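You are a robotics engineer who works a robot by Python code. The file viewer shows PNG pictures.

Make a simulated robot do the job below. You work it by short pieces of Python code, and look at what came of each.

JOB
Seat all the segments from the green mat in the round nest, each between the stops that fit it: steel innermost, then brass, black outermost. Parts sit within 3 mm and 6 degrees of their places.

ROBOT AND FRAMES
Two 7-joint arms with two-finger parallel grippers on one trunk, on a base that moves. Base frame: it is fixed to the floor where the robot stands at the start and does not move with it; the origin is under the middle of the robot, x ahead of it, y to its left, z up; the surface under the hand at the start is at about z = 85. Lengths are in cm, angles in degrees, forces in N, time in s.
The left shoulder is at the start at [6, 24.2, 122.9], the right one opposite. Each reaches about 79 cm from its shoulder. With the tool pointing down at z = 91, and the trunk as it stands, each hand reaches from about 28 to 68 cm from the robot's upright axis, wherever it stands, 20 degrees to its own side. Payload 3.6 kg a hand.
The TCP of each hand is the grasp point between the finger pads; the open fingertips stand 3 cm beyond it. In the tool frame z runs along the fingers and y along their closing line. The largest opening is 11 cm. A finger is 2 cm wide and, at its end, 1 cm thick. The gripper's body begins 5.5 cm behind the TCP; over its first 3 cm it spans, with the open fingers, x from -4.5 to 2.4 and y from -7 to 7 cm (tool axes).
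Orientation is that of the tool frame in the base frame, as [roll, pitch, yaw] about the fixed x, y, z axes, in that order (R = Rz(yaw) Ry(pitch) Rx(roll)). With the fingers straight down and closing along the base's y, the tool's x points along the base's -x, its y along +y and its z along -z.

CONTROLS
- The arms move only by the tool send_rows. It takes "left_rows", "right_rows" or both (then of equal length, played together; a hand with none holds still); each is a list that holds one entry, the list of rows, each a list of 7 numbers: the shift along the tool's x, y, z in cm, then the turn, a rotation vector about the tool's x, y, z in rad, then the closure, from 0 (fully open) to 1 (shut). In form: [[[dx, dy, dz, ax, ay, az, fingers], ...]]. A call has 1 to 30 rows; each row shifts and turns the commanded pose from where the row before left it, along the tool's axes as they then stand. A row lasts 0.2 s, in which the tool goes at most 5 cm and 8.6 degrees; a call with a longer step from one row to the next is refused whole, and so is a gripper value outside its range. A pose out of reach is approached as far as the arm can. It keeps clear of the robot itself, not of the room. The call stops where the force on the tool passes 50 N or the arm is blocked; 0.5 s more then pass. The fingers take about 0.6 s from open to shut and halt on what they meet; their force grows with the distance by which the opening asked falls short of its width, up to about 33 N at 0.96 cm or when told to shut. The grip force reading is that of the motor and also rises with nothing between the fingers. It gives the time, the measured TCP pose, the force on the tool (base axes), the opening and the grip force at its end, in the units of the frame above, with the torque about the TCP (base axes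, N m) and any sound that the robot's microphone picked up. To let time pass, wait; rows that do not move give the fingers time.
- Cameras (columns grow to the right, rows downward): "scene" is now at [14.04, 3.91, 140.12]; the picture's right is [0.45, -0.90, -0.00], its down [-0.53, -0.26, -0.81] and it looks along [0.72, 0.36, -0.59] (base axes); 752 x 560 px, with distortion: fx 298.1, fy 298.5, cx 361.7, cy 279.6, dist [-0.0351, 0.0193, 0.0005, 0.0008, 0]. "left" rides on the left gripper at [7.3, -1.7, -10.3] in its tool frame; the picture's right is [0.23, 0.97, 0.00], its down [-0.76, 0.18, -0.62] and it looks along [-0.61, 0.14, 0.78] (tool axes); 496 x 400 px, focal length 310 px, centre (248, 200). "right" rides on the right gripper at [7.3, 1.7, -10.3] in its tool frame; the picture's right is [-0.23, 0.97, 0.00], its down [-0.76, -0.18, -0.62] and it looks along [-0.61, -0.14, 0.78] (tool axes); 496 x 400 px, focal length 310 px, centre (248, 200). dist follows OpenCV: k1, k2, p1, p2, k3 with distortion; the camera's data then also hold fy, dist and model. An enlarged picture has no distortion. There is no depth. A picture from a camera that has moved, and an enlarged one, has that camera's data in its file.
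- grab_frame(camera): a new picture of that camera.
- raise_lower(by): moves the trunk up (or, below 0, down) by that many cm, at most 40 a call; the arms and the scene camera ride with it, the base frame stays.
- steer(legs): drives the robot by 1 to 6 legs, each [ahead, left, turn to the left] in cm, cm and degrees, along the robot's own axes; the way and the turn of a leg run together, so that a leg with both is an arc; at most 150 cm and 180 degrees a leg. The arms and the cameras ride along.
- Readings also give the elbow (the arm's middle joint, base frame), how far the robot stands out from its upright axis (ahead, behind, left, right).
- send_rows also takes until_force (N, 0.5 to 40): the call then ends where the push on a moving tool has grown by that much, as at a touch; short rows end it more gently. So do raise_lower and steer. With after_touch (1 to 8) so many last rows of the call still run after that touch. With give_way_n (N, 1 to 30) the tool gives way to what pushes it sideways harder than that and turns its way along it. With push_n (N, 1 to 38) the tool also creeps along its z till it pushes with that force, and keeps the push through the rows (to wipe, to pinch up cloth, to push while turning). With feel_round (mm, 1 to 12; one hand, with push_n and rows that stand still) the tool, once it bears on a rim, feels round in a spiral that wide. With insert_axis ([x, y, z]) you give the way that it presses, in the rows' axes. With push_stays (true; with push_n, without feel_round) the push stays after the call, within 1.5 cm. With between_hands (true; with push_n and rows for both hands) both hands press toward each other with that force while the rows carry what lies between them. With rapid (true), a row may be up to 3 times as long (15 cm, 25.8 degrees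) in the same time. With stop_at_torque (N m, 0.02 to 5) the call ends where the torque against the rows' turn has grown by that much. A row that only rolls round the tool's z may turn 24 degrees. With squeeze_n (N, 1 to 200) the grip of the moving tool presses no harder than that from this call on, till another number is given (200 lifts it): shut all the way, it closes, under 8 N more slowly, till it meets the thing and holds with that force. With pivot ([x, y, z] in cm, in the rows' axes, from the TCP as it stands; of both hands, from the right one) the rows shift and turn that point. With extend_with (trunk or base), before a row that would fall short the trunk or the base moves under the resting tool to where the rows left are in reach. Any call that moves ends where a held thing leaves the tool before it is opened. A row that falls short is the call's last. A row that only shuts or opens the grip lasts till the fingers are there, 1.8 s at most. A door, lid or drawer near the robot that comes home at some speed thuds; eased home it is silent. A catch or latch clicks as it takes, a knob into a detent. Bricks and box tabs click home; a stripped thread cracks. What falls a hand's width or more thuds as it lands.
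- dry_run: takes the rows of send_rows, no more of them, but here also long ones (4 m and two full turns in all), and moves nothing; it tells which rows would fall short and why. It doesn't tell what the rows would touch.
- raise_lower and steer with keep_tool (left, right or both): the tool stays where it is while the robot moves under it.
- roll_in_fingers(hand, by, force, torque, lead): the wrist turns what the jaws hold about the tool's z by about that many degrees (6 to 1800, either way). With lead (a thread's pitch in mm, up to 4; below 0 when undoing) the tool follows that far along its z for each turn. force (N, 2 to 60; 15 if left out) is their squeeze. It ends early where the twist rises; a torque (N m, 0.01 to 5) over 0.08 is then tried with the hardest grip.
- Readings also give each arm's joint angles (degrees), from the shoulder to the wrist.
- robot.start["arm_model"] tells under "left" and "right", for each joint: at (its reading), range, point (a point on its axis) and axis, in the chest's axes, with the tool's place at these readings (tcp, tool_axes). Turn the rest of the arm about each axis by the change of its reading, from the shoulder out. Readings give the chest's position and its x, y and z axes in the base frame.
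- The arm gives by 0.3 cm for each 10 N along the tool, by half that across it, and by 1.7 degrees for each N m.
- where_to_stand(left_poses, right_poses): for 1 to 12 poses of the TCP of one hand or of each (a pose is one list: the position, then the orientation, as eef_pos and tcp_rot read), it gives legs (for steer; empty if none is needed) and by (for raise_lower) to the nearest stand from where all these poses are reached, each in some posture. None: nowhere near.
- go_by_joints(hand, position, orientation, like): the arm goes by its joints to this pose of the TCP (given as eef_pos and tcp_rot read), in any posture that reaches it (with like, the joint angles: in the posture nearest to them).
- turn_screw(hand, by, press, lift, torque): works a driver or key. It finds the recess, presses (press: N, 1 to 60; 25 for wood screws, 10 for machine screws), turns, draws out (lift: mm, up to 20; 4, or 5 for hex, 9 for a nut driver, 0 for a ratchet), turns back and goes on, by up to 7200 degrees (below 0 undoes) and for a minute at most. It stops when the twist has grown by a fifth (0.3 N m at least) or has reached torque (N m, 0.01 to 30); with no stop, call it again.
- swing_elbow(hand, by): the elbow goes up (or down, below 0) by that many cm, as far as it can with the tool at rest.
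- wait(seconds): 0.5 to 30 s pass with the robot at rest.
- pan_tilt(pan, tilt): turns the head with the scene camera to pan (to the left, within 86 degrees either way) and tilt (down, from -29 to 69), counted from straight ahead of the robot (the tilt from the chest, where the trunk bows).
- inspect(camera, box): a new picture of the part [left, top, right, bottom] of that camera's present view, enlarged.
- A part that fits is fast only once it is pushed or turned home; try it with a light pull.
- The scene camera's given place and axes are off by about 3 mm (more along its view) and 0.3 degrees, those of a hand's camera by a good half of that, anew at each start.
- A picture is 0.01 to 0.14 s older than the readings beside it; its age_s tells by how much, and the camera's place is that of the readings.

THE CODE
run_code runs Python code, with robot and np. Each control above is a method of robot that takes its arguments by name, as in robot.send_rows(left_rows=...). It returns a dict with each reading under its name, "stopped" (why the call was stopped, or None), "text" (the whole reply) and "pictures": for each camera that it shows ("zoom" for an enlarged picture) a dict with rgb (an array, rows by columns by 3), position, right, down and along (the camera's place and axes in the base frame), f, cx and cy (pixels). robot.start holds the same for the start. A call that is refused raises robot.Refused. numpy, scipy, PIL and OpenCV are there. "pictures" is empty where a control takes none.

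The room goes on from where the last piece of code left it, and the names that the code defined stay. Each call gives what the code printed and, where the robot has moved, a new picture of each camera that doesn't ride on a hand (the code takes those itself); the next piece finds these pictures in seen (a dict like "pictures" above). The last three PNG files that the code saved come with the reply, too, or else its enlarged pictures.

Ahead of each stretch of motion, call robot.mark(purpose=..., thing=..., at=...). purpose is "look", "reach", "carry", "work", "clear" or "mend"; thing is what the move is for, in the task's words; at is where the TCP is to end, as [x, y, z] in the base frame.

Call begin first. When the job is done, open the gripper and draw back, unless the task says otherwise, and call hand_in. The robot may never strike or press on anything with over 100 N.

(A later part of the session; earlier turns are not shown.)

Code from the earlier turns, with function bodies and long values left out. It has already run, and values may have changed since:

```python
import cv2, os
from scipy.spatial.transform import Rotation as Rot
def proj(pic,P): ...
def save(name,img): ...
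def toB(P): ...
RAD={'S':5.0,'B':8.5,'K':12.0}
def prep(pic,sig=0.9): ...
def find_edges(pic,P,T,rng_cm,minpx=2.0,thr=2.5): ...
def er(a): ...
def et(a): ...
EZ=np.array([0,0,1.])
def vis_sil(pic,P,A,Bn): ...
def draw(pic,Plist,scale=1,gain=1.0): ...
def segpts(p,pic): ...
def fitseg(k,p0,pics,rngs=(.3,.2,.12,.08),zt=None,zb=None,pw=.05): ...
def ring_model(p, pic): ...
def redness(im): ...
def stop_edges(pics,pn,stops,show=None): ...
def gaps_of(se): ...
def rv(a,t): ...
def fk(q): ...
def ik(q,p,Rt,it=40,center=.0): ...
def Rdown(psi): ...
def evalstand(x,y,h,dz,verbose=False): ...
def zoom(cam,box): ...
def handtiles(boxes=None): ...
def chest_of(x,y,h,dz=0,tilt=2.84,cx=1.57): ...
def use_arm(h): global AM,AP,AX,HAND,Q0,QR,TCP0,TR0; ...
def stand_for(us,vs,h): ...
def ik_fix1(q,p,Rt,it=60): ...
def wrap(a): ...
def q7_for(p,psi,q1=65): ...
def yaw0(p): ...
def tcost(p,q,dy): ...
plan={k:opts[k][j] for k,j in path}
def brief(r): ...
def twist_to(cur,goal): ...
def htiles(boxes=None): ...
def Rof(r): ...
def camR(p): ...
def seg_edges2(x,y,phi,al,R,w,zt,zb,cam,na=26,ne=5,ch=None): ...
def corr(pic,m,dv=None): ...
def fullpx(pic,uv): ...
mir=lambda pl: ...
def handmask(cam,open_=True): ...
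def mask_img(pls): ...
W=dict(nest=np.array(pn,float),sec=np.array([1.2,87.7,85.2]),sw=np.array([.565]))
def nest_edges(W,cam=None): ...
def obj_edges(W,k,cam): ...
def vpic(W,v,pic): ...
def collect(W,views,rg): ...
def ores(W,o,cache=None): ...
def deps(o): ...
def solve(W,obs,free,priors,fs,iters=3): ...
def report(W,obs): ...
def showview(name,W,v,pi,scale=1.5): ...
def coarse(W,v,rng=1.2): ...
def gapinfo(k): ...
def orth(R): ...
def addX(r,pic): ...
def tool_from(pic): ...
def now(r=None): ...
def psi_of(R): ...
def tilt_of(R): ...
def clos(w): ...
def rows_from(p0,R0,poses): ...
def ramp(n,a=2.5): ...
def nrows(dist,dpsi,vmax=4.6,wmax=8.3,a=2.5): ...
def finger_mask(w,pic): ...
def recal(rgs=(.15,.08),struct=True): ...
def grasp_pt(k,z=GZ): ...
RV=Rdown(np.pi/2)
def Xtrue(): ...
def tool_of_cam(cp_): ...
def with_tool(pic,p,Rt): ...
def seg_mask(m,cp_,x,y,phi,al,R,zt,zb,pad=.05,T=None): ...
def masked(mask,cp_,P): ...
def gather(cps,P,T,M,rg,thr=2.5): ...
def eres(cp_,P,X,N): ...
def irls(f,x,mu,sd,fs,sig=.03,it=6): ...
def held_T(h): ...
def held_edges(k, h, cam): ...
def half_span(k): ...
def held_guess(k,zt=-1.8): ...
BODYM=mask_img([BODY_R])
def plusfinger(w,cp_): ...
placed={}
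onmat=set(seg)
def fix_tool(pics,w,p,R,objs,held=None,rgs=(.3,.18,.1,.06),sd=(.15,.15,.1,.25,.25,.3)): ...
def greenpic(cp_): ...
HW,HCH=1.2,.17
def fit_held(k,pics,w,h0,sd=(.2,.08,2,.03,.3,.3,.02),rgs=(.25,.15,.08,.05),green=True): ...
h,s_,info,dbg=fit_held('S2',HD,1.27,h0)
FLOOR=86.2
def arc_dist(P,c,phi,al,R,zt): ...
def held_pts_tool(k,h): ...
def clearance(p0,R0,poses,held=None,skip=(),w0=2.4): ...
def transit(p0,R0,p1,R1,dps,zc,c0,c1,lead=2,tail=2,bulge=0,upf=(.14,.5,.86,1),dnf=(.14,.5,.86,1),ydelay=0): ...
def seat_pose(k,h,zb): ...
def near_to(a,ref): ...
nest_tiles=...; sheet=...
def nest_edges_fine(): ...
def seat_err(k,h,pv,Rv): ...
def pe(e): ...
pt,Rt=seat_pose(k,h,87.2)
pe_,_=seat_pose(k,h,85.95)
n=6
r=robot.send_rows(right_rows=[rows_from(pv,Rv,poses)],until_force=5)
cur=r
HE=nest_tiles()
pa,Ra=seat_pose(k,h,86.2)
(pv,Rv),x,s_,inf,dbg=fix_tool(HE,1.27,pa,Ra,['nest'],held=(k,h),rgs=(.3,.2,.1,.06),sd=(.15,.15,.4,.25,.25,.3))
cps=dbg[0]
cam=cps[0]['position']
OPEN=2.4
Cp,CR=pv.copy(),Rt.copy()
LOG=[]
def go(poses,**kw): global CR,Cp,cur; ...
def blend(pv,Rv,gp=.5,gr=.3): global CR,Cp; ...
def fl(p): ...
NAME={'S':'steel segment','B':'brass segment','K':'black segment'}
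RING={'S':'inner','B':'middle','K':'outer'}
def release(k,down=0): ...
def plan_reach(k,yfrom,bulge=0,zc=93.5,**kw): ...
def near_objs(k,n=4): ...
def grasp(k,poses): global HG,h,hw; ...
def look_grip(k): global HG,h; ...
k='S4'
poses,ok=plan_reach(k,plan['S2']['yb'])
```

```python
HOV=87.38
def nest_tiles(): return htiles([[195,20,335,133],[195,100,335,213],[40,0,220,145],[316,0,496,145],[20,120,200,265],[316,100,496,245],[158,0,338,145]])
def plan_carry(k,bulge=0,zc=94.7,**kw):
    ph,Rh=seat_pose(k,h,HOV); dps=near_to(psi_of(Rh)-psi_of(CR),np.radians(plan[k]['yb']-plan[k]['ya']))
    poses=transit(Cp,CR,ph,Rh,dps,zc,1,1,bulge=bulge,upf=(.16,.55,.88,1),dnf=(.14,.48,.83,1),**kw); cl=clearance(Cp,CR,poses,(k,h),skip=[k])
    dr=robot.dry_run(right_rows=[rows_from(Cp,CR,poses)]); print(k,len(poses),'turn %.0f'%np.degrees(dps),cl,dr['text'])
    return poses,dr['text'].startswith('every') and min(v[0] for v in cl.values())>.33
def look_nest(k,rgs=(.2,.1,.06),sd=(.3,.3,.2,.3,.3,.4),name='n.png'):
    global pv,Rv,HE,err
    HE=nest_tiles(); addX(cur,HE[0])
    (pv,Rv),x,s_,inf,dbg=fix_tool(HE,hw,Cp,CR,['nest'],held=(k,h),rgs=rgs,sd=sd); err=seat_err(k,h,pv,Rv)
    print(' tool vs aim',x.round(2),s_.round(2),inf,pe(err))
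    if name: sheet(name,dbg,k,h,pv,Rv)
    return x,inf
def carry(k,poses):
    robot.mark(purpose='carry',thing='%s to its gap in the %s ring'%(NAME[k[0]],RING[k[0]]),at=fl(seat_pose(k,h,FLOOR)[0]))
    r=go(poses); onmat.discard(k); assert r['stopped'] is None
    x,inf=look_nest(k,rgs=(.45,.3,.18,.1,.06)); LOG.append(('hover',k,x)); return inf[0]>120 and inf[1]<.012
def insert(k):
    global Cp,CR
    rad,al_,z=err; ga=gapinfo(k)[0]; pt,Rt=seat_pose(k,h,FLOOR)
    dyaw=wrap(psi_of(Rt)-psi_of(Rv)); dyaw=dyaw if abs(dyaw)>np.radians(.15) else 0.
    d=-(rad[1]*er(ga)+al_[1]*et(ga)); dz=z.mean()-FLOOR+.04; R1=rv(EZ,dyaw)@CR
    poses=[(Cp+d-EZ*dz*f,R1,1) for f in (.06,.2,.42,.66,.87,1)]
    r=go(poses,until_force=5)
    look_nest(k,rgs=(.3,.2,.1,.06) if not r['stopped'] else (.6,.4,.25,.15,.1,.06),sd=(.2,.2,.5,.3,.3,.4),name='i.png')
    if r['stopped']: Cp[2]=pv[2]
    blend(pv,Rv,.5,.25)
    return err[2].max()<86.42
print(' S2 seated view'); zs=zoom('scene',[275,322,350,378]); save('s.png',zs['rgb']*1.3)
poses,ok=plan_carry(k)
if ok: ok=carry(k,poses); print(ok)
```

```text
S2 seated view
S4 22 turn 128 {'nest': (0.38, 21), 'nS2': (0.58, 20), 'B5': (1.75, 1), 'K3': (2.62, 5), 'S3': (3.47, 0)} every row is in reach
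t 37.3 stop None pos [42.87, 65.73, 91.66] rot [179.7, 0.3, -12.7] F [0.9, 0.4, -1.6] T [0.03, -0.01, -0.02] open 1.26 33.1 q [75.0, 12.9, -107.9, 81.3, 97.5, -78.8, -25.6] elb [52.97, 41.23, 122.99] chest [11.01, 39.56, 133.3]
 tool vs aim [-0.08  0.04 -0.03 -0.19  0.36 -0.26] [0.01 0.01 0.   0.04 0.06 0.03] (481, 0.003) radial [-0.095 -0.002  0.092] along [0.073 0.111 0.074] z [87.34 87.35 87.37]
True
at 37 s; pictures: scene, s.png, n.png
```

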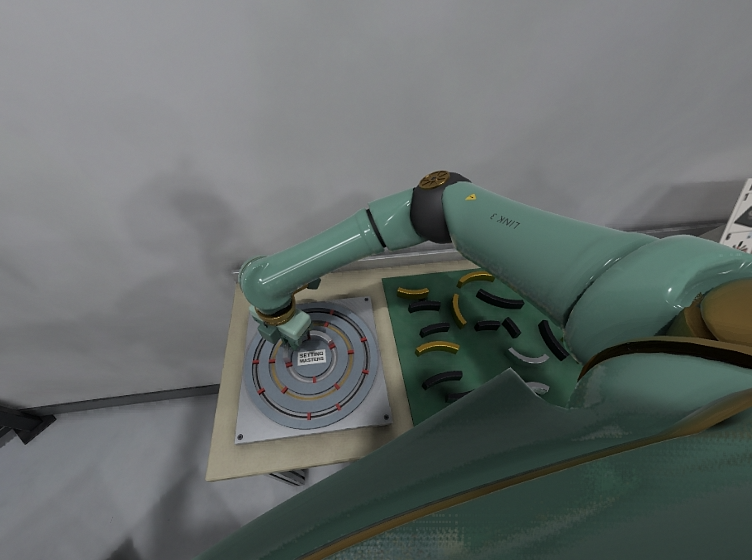

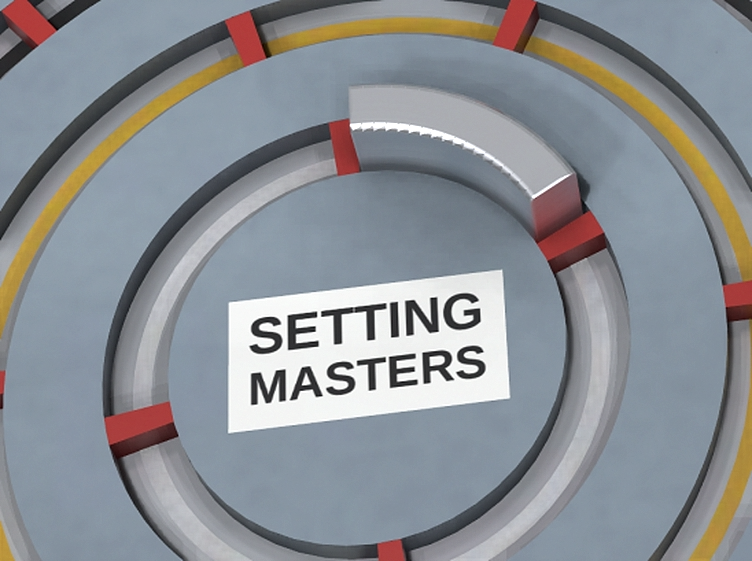

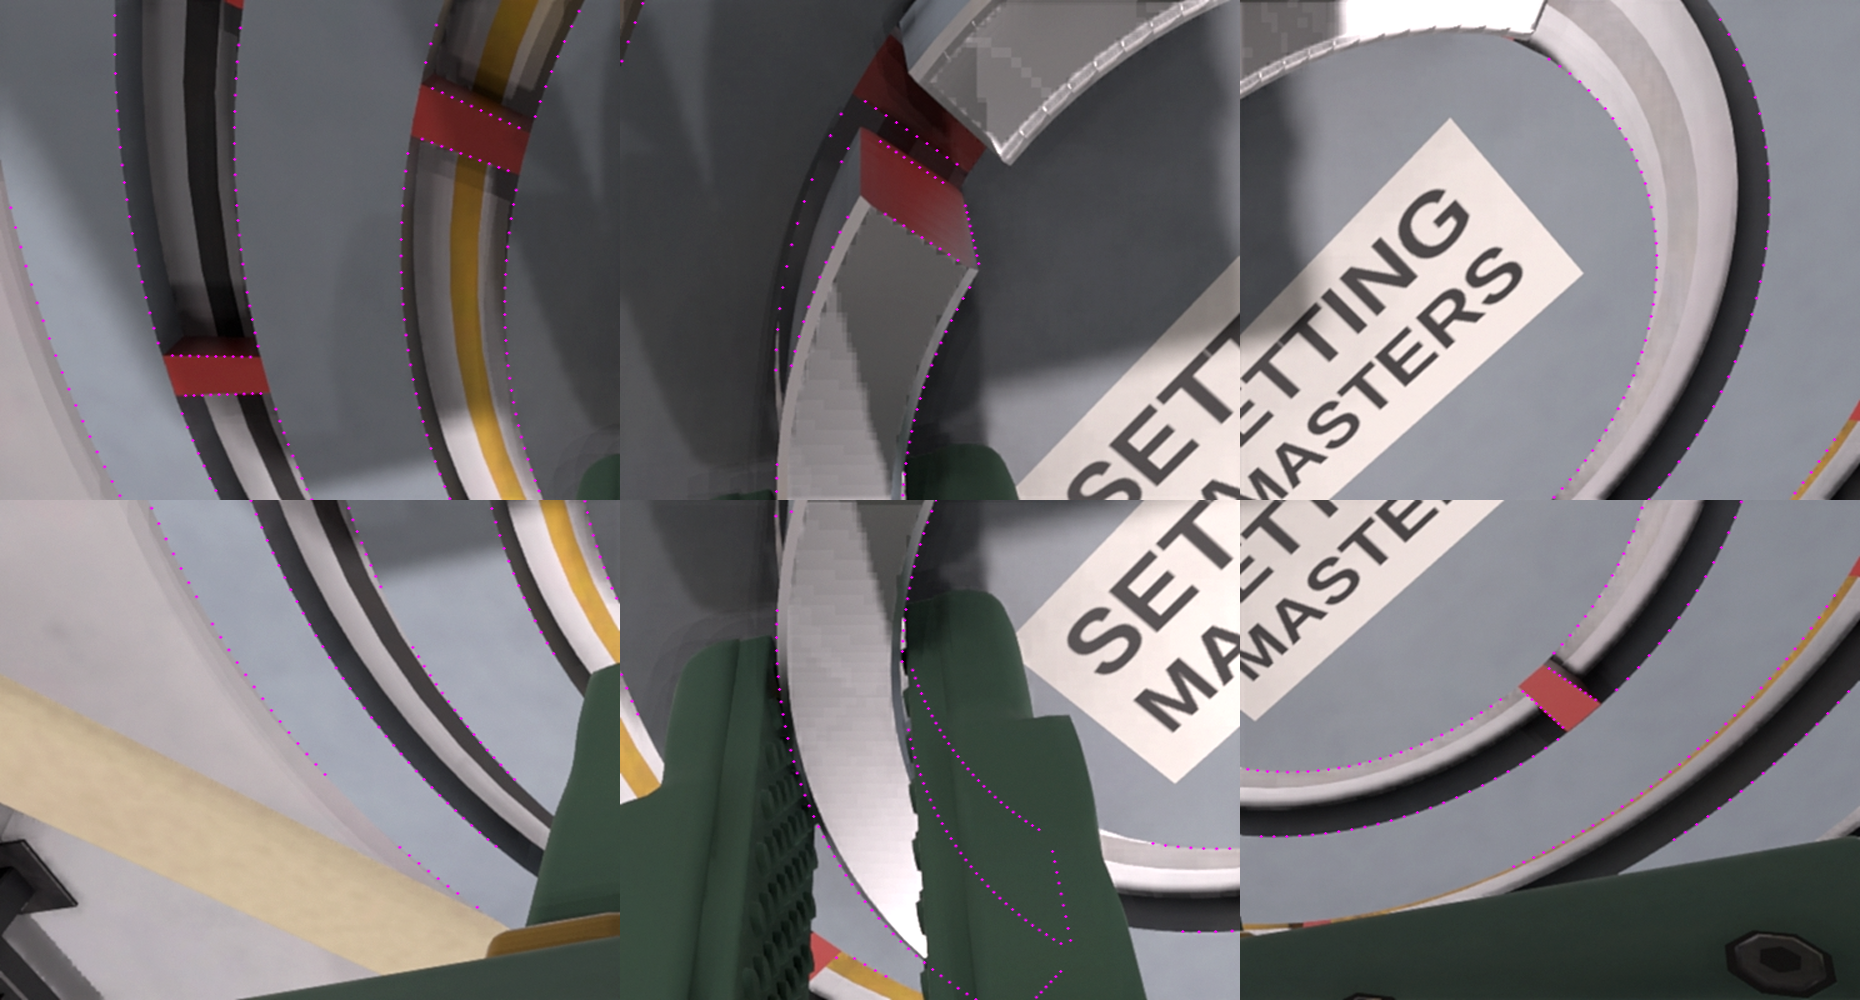

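```python
ok=insert(k); print(ok)
```

```text
t 39.4 stop stopped in row 6 (right hand): the force on the tool changed by as much as was asked; the commanded pose now lies on the row's line, as far along as the tool got pos [43.14, 65.7, 90.8] rot [179.7, 0.1, -12.3] F [0.4, 0.3, -0.8] T [-0.03, 0.01, -0.01] open 1.26 33.6 q [73.8, 12.6, -107.9, 79.6, 96.6, -77.9, -27.4] elb [53.18, 41.4, 122.49] chest [11.0, 39.54, 133.29]
 tool vs aim [ 0.01  0.03  0.19 -0.22  0.35 -0.03] [0.01 0.01 0.   0.04 0.07 0.04] (432, 0.003) radial [ 0.084  0.011 -0.069] along [-0.05  -0.089 -0.066] z [86.37 86.37 86.4 ]
True
at 39 s; pictures: scene, i.png
```

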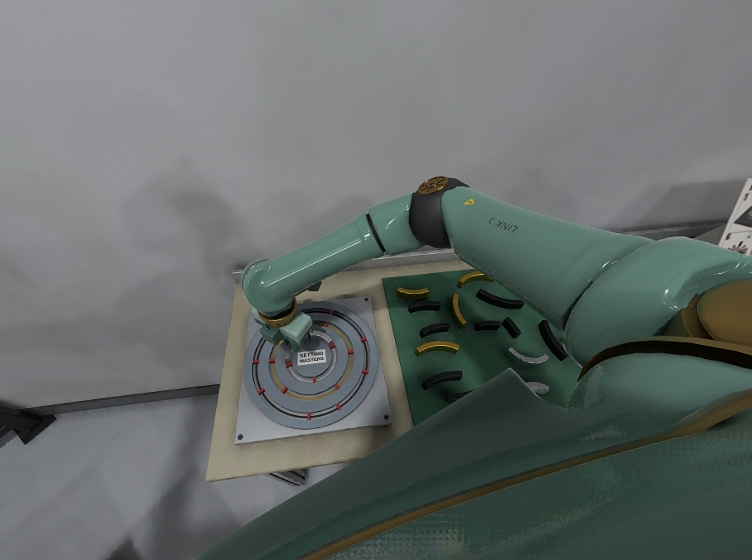

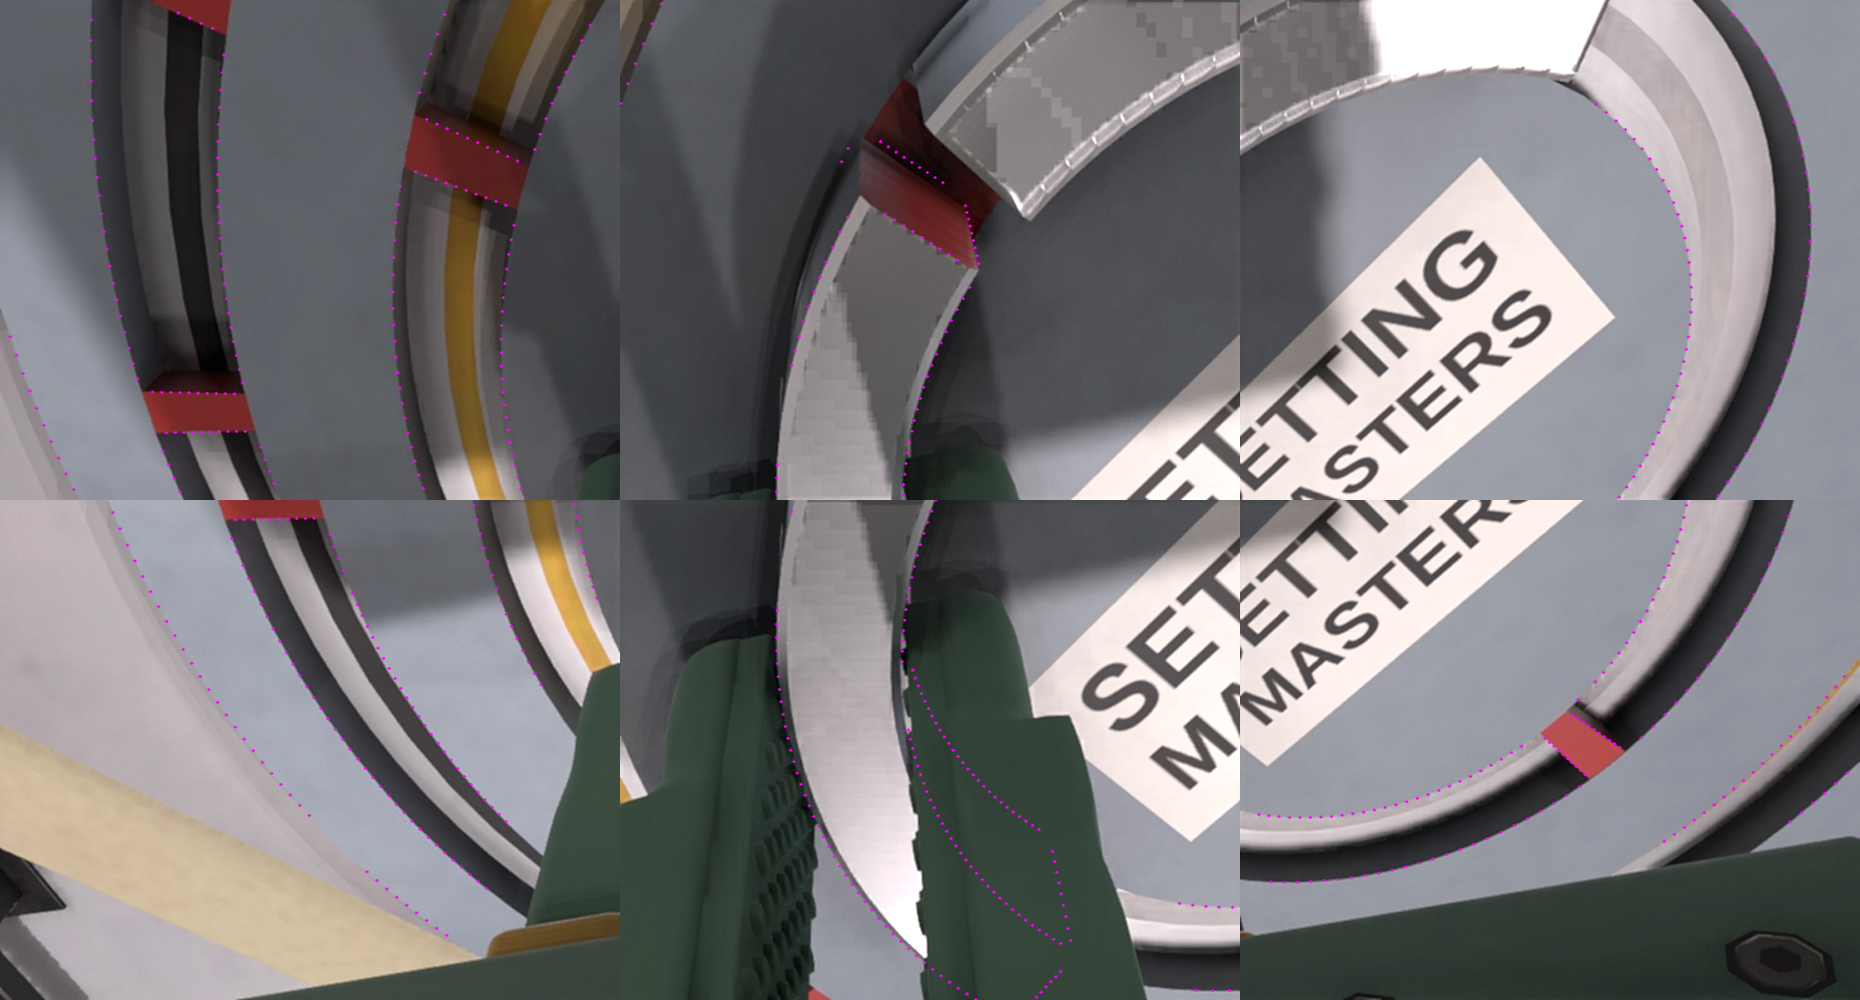

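```python
HEs=[with_tool(p,pv,Rv) for p in HE]
release(k,0)
prev=k; k='S3'; poses,ok=plan_reach(k,plan[prev]['yb'])
if ok: grasp(k,poses)
def scene_nest(boxes=([265,315,360,386],)):
    return [corr(zoom('scene',b),W['m_scene']) for b in boxes]
def fit_placed(k,viewsets,zt0=88.75,sdz=.5,rgs=(.3,.2,.1,.06),labs=('lo','te','hi')):
    g=gapinfo(k); R=RAD[k[0]]; c=W['nest'][:3]
    def mod(x,cam):
        a_=g[0]+x[1]/R; p=c+(R+x[0])*er(a_); return seg_edges2(p[0],p[1],a_+x[2]/R,half_span(k),R,1.2,x[3],86.2,cam,na=40,ne=7,ch=.17)
    mu=np.array([0,0,0,zt0]); x=mu.copy()
    for rg in rgs:
        O=[]
        for cps in viewsets:
            P,T,M,L=mod(x,cps[0]['position']); O.append((cps[0],*gather(cps,P,T,M&np.isin(L,labs),rg)))
        x,r,s_=irls(lambda x:np.concatenate([eres(c_,mod(x,c_['position'])[0][i],X,N) for c_,i,X,N in O]),x,mu,[.1,.1,.1,sdz],max(.025,rg/2.5))
    return x,s_,len(r),np.median(abs(r)),lambda cam:(lambda e:e[0][e[2]&np.isin(e[3],labs)])(mod(x,cam))
zn=zoom('scene',[265,315,360,386]); prep(zn); sn=[corr(zn,W['m_scene'])]
o=fit_placed('S2',[sn,HEs]); print(o[:4]); o2=fit_placed('S4',[sn]); print(o2[:4])
save('s.png',np.hstack([draw(sn[0],[o[4](sn[0]['position']),o2[4](sn[0]['position']),nest_edges_fine()[0][::3]],1.4,1.2),cv2.resize(draw(HEs[6],[o[4](HEs[6]['position'])],2,1.2),(974,785))]))
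```

```text
t 40.1 stop None pos [42.96, 65.43, 90.72] rot [179.6, 0.2, -12.2] F [-0.2, 0.0, -0.1] T [0.04, -0.03, -0.01] open 2.34 0.1 q [73.8, 12.7, -107.9, 79.8, 96.5, -77.9, -27.2] elb [53.18, 41.4, 122.49] chest [11.0, 39.55, 133.3]
S3 20 turn -73 {'nS4': (0.47, 0), 'S3': (0.53, 17), 'nest': (0.82, 0), 'nS2': (1.75, 5), 'S1': (2.05, 17)} every row is in reach
t 44.6 stop None pos [54.72, 16.06, 89.7] rot [179.9, -0.4, -85.4] F [-0.3, -0.5, 0.3] T [-0.01, -0.01, 0.0] open 1.28 32.8 q [67.0, 98.1, -123.9, 118.4, 66.6, -44.9, -1.2] elb [49.99, -0.03, 132.25] chest [11.02, 39.51, 133.09]
 tool vs aim [ 0.02 -0.05  0.09 -0.11 -0.17  0.06] [0.01 0.01 0.01 0.14 0.11 0.07] (133, 0.006)
 held [ 0.002  0.12  89.942 -1.911  0.034  0.032  1.173] [0.04 0.01 0.32 0.03 0.3  0.26 0.01] {'lo': (40, 0.004), 'te': (7, 0.02), 'near': (20, 0.007)}
(array([-0.0050239 ,  0.04758554,  0.06937589, 88.76389857]), array([0.00462127, 0.00847166, 0.01597767, 0.01392475]), 100, np.float64(0.013706138948003314))
(array([-0.03626735, -0.07828142,  0.14111962, 88.82129627]), array([0.06374723, 0.04686252, 0.03989939, 0.130535  ]), 54, np.float64(0.006171542754882843))
at 45 s; pictures: scene, g.png
```

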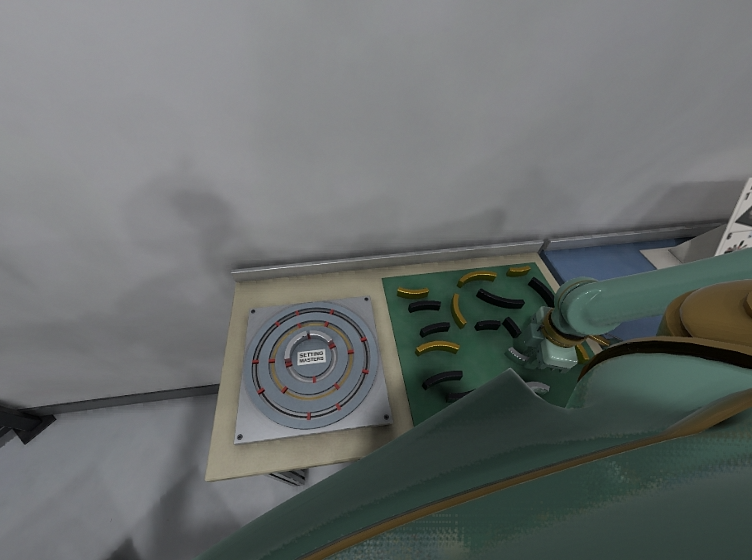

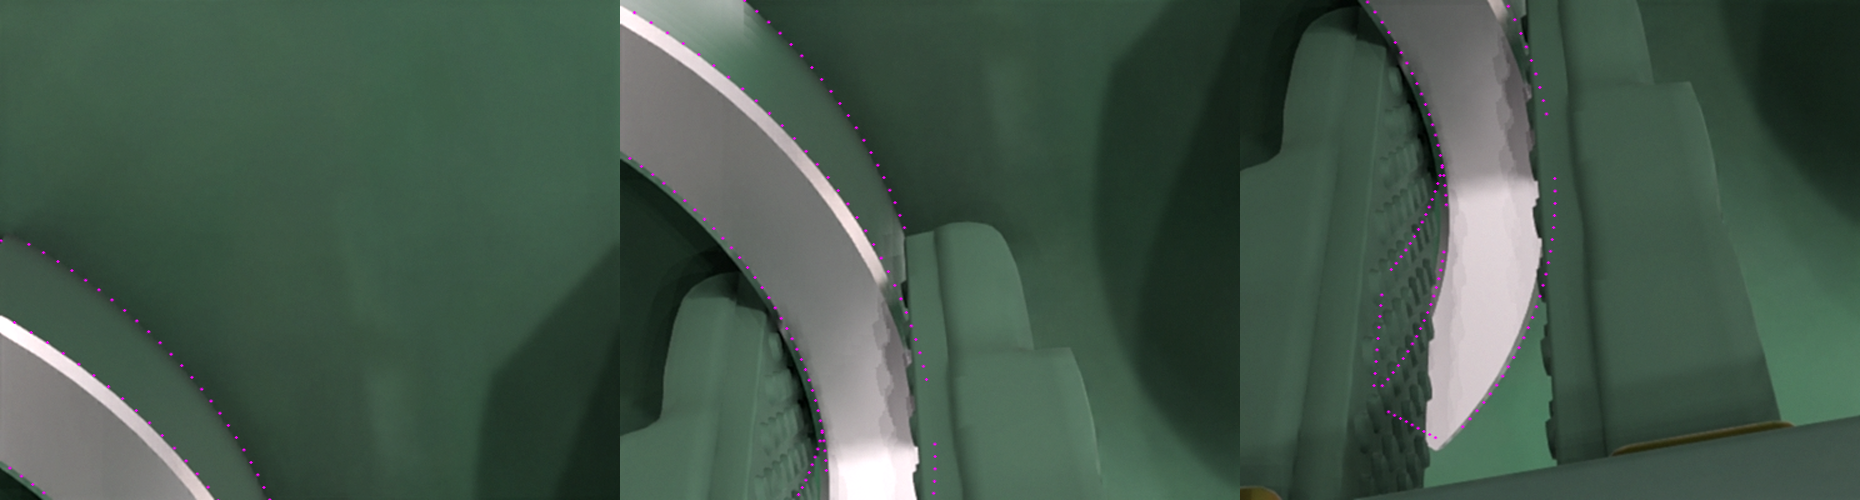

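```python
def held_boxes(k,h):
    cp_=with_tool(HG[0],np.zeros(3),RV); R=RAD[k[0]]; ph_=np.radians(h[2]); c=np.array([h[0],h[1],0])-R*er(ph_); sgn=np.sign(-et(ph_)@[1,0,0]); out=[]
    for f,dz in ((1,-.9),(.45,0),(-.35,0)):
        q=fullpx(cp_,proj(cp_,(c+R*er(ph_+sgn*f*half_span(k))+(h[3]+dz)*EZ)[None]))[0]
        x0=int(np.clip(q[0]-70,0,356)); y0=int(np.clip(q[1]-56,0,287)); out.append([x0,y0,x0+140,y0+113])
    return out
SIDE=[[40,0,220,145],[316,0,496,145],[20,120,200,265],[316,100,496,245],[158,0,338,145]]
def fit_held(k,pics,w,h0,sd=(.2,.08,2,.03,.3,.3,.015),rgs=(.25,.15,.08,.05),green=True):
    cps=[with_tool(p,np.zeros(3),RV) for p in pics]; cam=cps[0]['position']; mask=finger_mask(w,pics[0]); h=h0.copy()
    gps=[greenpic(c_) for c_ in cps] if green else cps; pf_=plusfinger(w,cps[0])|BODYM
    for rg in rgs:
        P,T,M,L=held_edges(k,h,cam); free=masked(mask,cps[0],P)
        ok=M&(free|(np.isin(L,['lo'])&masked(pf_,cps[0],P)&((P[:,0]<1.5)|(P[:,1]>-.9))))
        ok&=~(np.isin(L,['te','be','v','ba'])&(P[:,0]>0))
        A_=np.isin(L,['lo','near'] if k[0]=='S' else ['lo']); B_=np.isin(L,['te'] if k[0]=='S' else ['te','be','v','ba'])
        i,X,N=[np.concatenate(a_) for a_ in zip(gather(gps,P,T,ok&A_,rg),gather(cps,P,T,ok&B_,rg))]
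        h,r,s_=irls(lambda h:eres(cps[0],held_edges(k,h,cam)[0][i],X,N),h,h0,sd,max(.025,rg/2.5))
    info={str(l):(int((L[i]==l).sum()),round(float(np.median(abs(r[L[i]==l]))),3)) for l in set(L[i])}
    P,T,M,L=held_edges(k,h,cam)
    return h,s_,info,(cps,P[M&ok|(M&free)])
SH=2.58; MATTOP=87.83
def held_edges(k,h,cam):
    P,T,M,L=seg_edges2(h[0],h[1],np.radians(h[2]),half_span(k),RAD[k[0]],h[6],h[3],h[3]-SH,cam,na=60,ne=9,ch=HCH)
    P[L=='te',2]-=.03
    return held_T(h)(P),T,M,L
def seat_pose(k,h,zb):
    ga=gapinfo(k)[0]; Rz=rv(EZ,ga-np.radians(h[2])); b=held_T(h)(np.array([[h[0],h[1],h[3]-SH]]))[0]
    t=W['nest'][:3]+RAD[k[0]]*er(ga); t[2]=zb
    return t-Rz@b,Rz@RV
def seat_err(k,h,pv,Rv):
    R=RAD[k[0]]; ph_=np.radians(h[2]); an=ph_+half_span(k)*np.array([-1,0,1]); c=np.array([h[0],h[1],0])-R*er(ph_)
    P=pv+(held_T(h)(c+R*er(an)+(h[3]-SH)*EZ)@RV)@Rv.T; d=P-W['nest'][:3]
    al_=wrap(np.arctan2(d[:,1],d[:,0])-gapinfo(k)[0]-half_span(k)*np.array([-1,0,1]))*R
    return np.hypot(d[:,0],d[:,1])-R,al_,P[:,2]
def look_grip(k,fix=True):
    global h,HG
    h0=held_guess(k); HG=htiles(held_boxes(k,h0)+SIDE); addX(cur,HG[0]); objs=near_objs(k); pv=Cp
    if objs:
        try:
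            (pv,Rv),x,s_,inf,dbg=fix_tool(HG,hw,Cp,CR,objs,held=(k,h0)); print(' tool vs aim',x.round(2),s_.round(2),inf)
            if inf[0]>30 and inf[1]<.015:
                if fix: LOG.append(('grasp',k,x)); blend(pv,Rv,.5,.2)
            else: pv=Cp
        except Exception as e: print('no fix',repr(e))
    h0[3]=MATTOP-pv[2]
    h,s_,info,dbg=fit_held(k,HG[:3],hw,h0); print(' held',h.round(3),s_.round(2),info)
    save('g.png',np.hstack([draw(c_,[dbg[1]],1.25,1.4) for c_ in dbg[0]])); return h
def nest_tiles(): return htiles(held_boxes(k,h)[:2]+SIDE)
look_grip(k,False)
```

```text
tool vs aim [ 0.01 -0.02  0.04 -0.11 -0.15  0.04] [0.01 0.01 0.01 0.14 0.11 0.06] (133, 0.007)
 held [-0.014  0.122 89.854 -1.871  0.061  0.065  1.173] [0.01 0.01 0.19 0.03 0.3  0.25 0.01] {'lo': (46, 0.004), 'te': (9, 0.002), 'near': (21, 0.007)}
at 45 s; pictures: g.png
```

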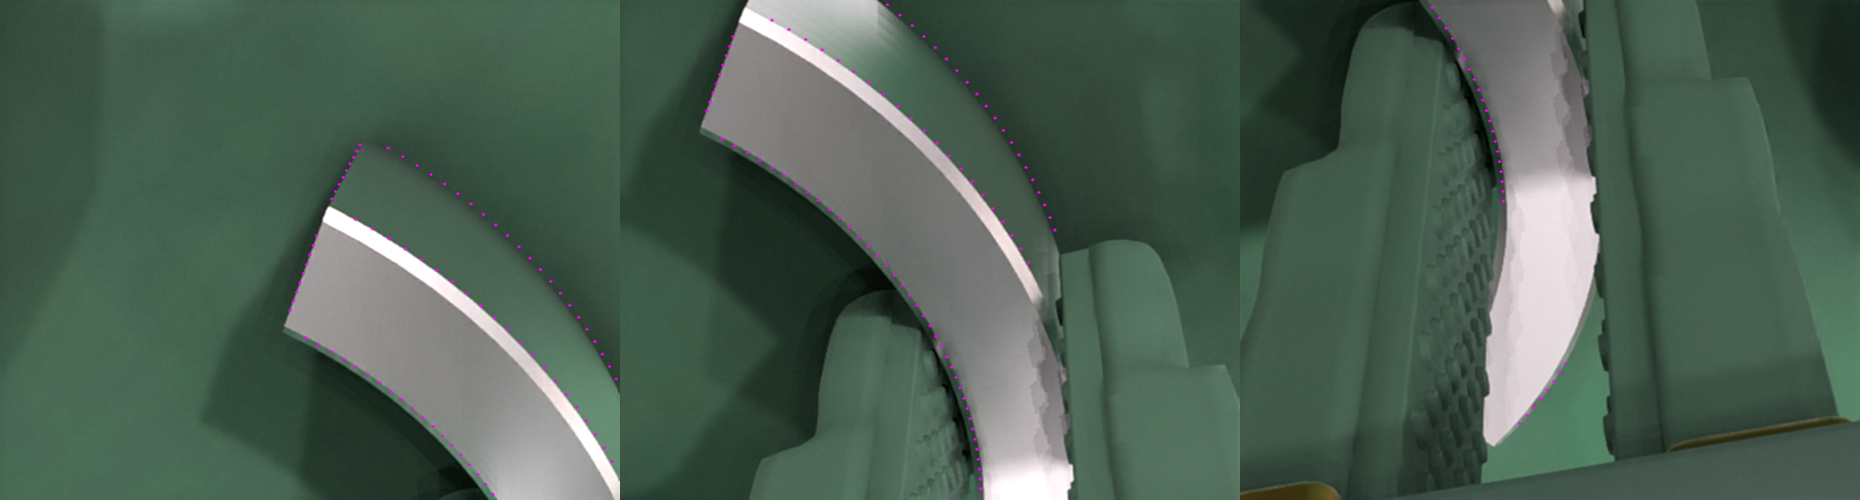

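```python
def unwrap_strip(k,h,cps,z,fr=(.45,.97),rr=np.arange(-1.2,1.2,.004),n=120):
    R=RAD[k[0]]; ph_=np.radians(h[2]); c=np.array([h[0],h[1],0])-R*er(ph_); sgn=np.sign(-et(ph_)@[1,0,0])
    an=ph_+sgn*half_span(k)*np.linspace(*fr,n); P=c+(R+rr)[None,:,None]*er(an)[:,None]+z*EZ; out=np.zeros(P.shape,np.uint8)
    for c_ in cps[::-1]:
        q=proj(c_,P).astype(np.float32); ins=((q>1)&(q<[494,398])).all(2); im=cv2.remap(c_['rgb'],q[...,0],q[...,1],cv2.INTER_CUBIC); out[ins]=im[ins]
    for v in (-.6,.6): j=np.argmin(abs(rr-v)); out[::6,j]=(255,0,255)
    return out
cps=[with_tool(p,np.zeros(3),RV) for p in HG[:3]]
S_=[unwrap_strip(k,h,cps,z) for z in (h[3],h[3]-.1,h[3]-SH)]+[unwrap_strip(k,h,cps,h[3]-.1,fr=(-.95,-.3))]
save('u.png',cv2.resize(np.vstack(S_),None,fx=2,fy=2)*1.5)
```

```text
at 45 s; pictures: u.png
```

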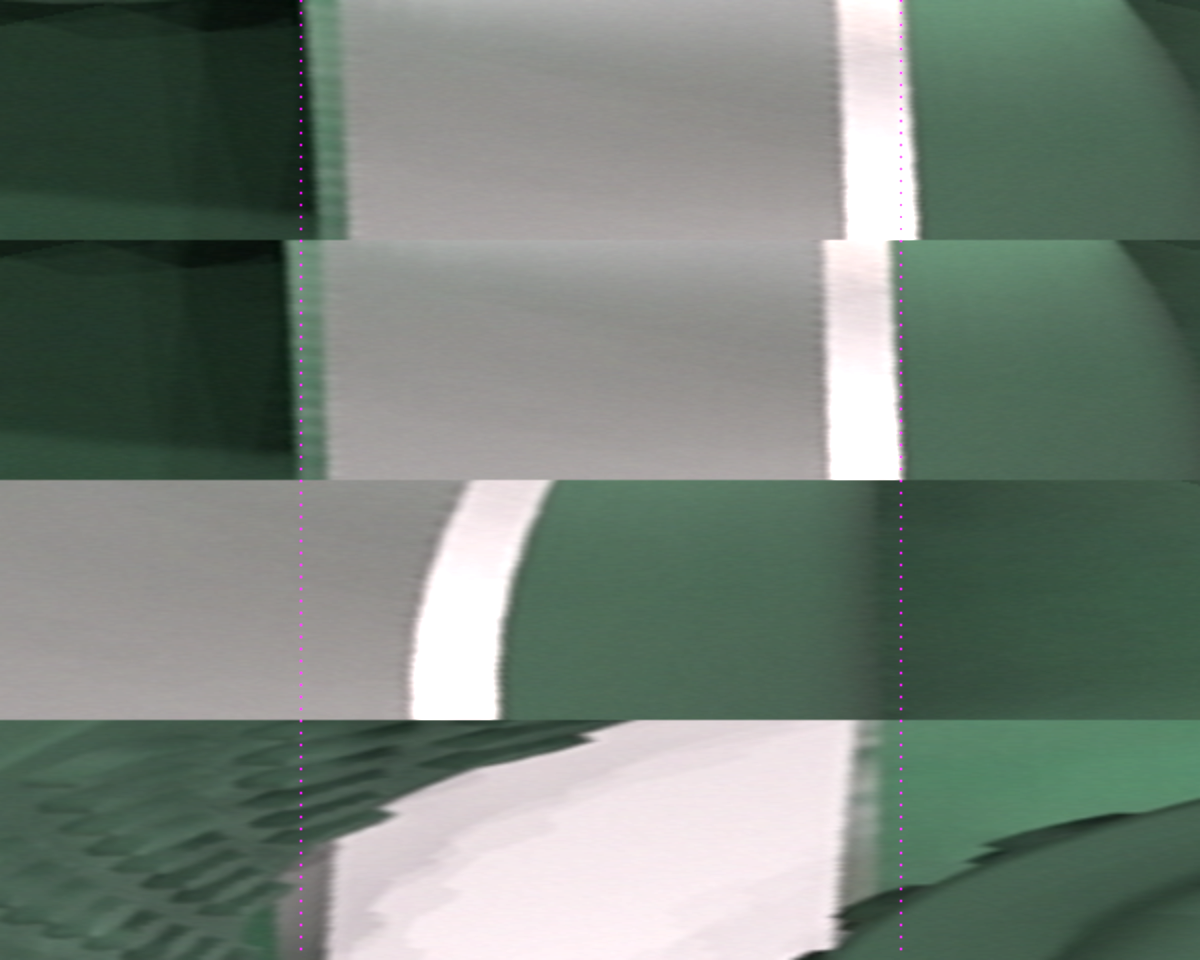

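```python
HCH=.11
def h_of(k,x):
    R=RAD[k[0]]; p0_=np.pi/2+plan[k]['sg']; yc=x[1]-R*np.sin(p0_); ph_=p0_+x[2]/R
    return np.array([x[0]+R*np.cos(ph_),yc+R*np.sin(ph_),np.degrees(ph_),x[3],x[4],x[5],1.2])
def x_prior(k,zt): return np.array([-.04,np.cos(plan[k]['sg'])*.29/(RAD[k[0]]-.6)+.018,0,zt,0,0])
def held_guess(k,zt=-1.8): return h_of(k,x_prior(k,zt))
def fit_held(k,pics,w,h0,sd=(.035,.02,.3,.02,.2,.2),rgs=(.3,.15,.08,.05)):
    cps=[with_tool(p,np.zeros(3),RV) for p in pics]; cam=cps[0]['position']; mask=finger_mask(w,pics[0]); mu=x_prior(k,h0[3]); x=mu.copy()
    gps=[greenpic(c_) for c_ in cps]; pf_=plusfinger(w,cps[0])|BODYM
    for rg in rgs:
        P,T,M,L=held_edges(k,h_of(k,x),cam); free=masked(mask,cps[0],P)
        ok=M&(free|(np.isin(L,['lo'])&masked(pf_,cps[0],P)&((P[:,0]<1.5)|(P[:,1]>-.9))))
        ok&=~(np.isin(L,['te','be','v','ba'])&(P[:,0]>0))
        A_=np.isin(L,['lo','near'] if k[0]=='S' else ['lo']); B_=np.isin(L,['te'] if k[0]=='S' else ['te','be','v','ba'])
        side=np.isin(L,['lo','near','ba'])
        i,X,N=[np.concatenate(a_) for a_ in zip(gather(gps,P,T,ok&A_,min(rg,.08)),gather(cps,P,T,ok&B_&side,min(rg,.08)),gather(cps,P,T,ok&B_&~side,rg))]
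        sig=np.where(side[i],.12,.04)
        x,r,s_=irls(lambda x:eres(cps[0],held_edges(k,h_of(k,x),cam)[0][i],X,N),x,mu,sd,max(.03,rg/1.5),sig=sig)
    info={str(l):(int((L[i]==l).sum()),round(float(np.median(abs(r[L[i]==l]))),3)) for l in set(L[i])}; info['dx']=(x-mu).round(3).tolist()
    h=h_of(k,x); P,T,M,L=held_edges(k,h,cam)
    return h,s_,info,(cps,P[M&(ok|free|(L=='te'))])
look_grip(k,False)
poses,ok=plan_carry(k)
if ok: ok=carry(k,poses); print(ok)
```

```text
tool vs aim [ 0.01 -0.02  0.04 -0.11 -0.15  0.04] [0.01 0.01 0.01 0.14 0.11 0.06] (133, 0.007)
Traceback (most recent call last):
  File "code45", line 23, in <module>
    look_grip(k,False)
    ~~~~~~~~~^^^^^^^^^
  File "code43", line 47, in look_grip
    h,s_,info,dbg=fit_held(k,HG[:3],hw,h0); print(' held',h.round(3),s_.round(2),info)
                  ~~~~~~~~^^^^^^^^^^^^^^^^
  File "code45", line 17, in fit_held
    i,X,N=[np.concatenate(a_) for a_ in zip(gather(gps,P,T,ok&A_,min(rg,.08)),gather(cps,P,T,ok&B_&side,min(rg,.08)),gather(cps,P,T,ok&B_&~side,rg))]
                                                                              ~~~~~~^^^^^^^^^^^^^^^^^^^^^^^^^^^^^^^^
  File "code33", line 25, in gather
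    return np.concatenate(I),np.vstack(X),np.vstack(N)
           ~~~~~~~~~~~~~~^^^
ValueError: need at least one array to concatenate
at 45 s; pictures: 223_zoom.png, 224_zoom.png, 225_zoom.png
```

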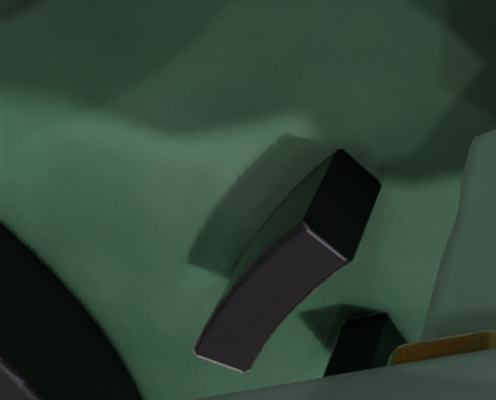

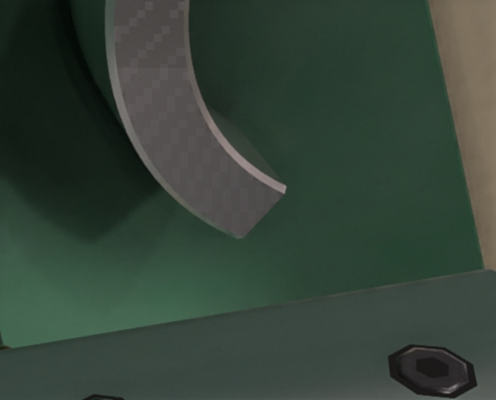

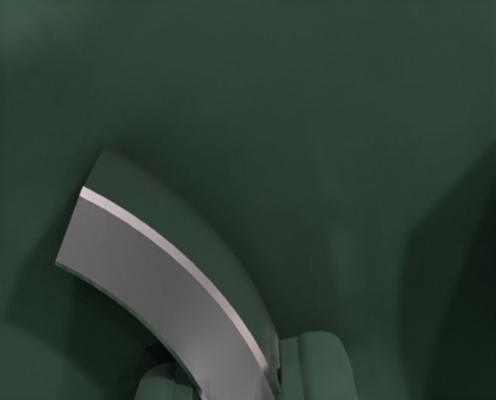

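```python
def gather(cps,P,T,M,rg,thr=2.5):
    M=M.copy();I=[np.zeros(0,int)];X=[np.zeros((0,2))];N=[np.zeros((0,2))]
    for cp_ in cps:
        ii=np.where(M)[0]
        if len(ii)==0: break
        i,uv,n=find_edges(cp_,P[ii],T[ii],rg,thr=thr); I.append(ii[i]);X.append((uv-[cp_['cx'],cp_['cy']])/cp_['f']);N.append(n); M[ii[i]]=False
    return np.concatenate(I),np.vstack(X),np.vstack(N)
look_grip(k,False)
poses,ok=plan_carry(k)
if ok: ok=carry(k,poses); print(ok)
```

```text
tool vs aim [ 0.01 -0.03  0.05 -0.09 -0.14  0.05] [0.01 0.01 0.01 0.14 0.11 0.07] (132, 0.006)
 held [ 0.002  0.088 89.364 -1.863 -0.    -0.011  1.2  ] [0.03 0.02 0.03 0.02 0.2  0.2 ] {'lo': (38, 0.045), 'te': (9, 0.0), 'near': (21, 0.011), 'dx': [-0.013, 0.005, -0.055, -0.003, -0.0, -0.011]}
S3 16 turn 80 {'nest': (0.46, 15), 'nS2': (0.58, 14), 'S1': (2.54, 0), 'B5': (2.54, 8), 'K3': (2.77, 6)} every row is in reach
t 48.3 stop None pos [41.32, 55.94, 91.93] rot [179.9, 0.1, -4.9] F [0.7, 1.3, -3.4] T [0.03, 0.04, 0.01] open 1.28 33.4 q [72.4, 27.6, -108.8, 106.0, 86.9, -82.2, -20.0] elb [56.85, 34.15, 122.32] chest [11.16, 39.61, 133.18]
 tool vs aim [-0.06 -0.04 -0.05 -0.05  0.07  0.23] [0.01 0.   0.01 0.03 0.06 0.02] (491, 0.005) radial [ 0.092  0.049 -0.03 ] along [ 0.008 -0.058 -0.068] z [87.33 87.33 87.32]
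True
at 48 s; pictures: scene, g.png, n.png
```

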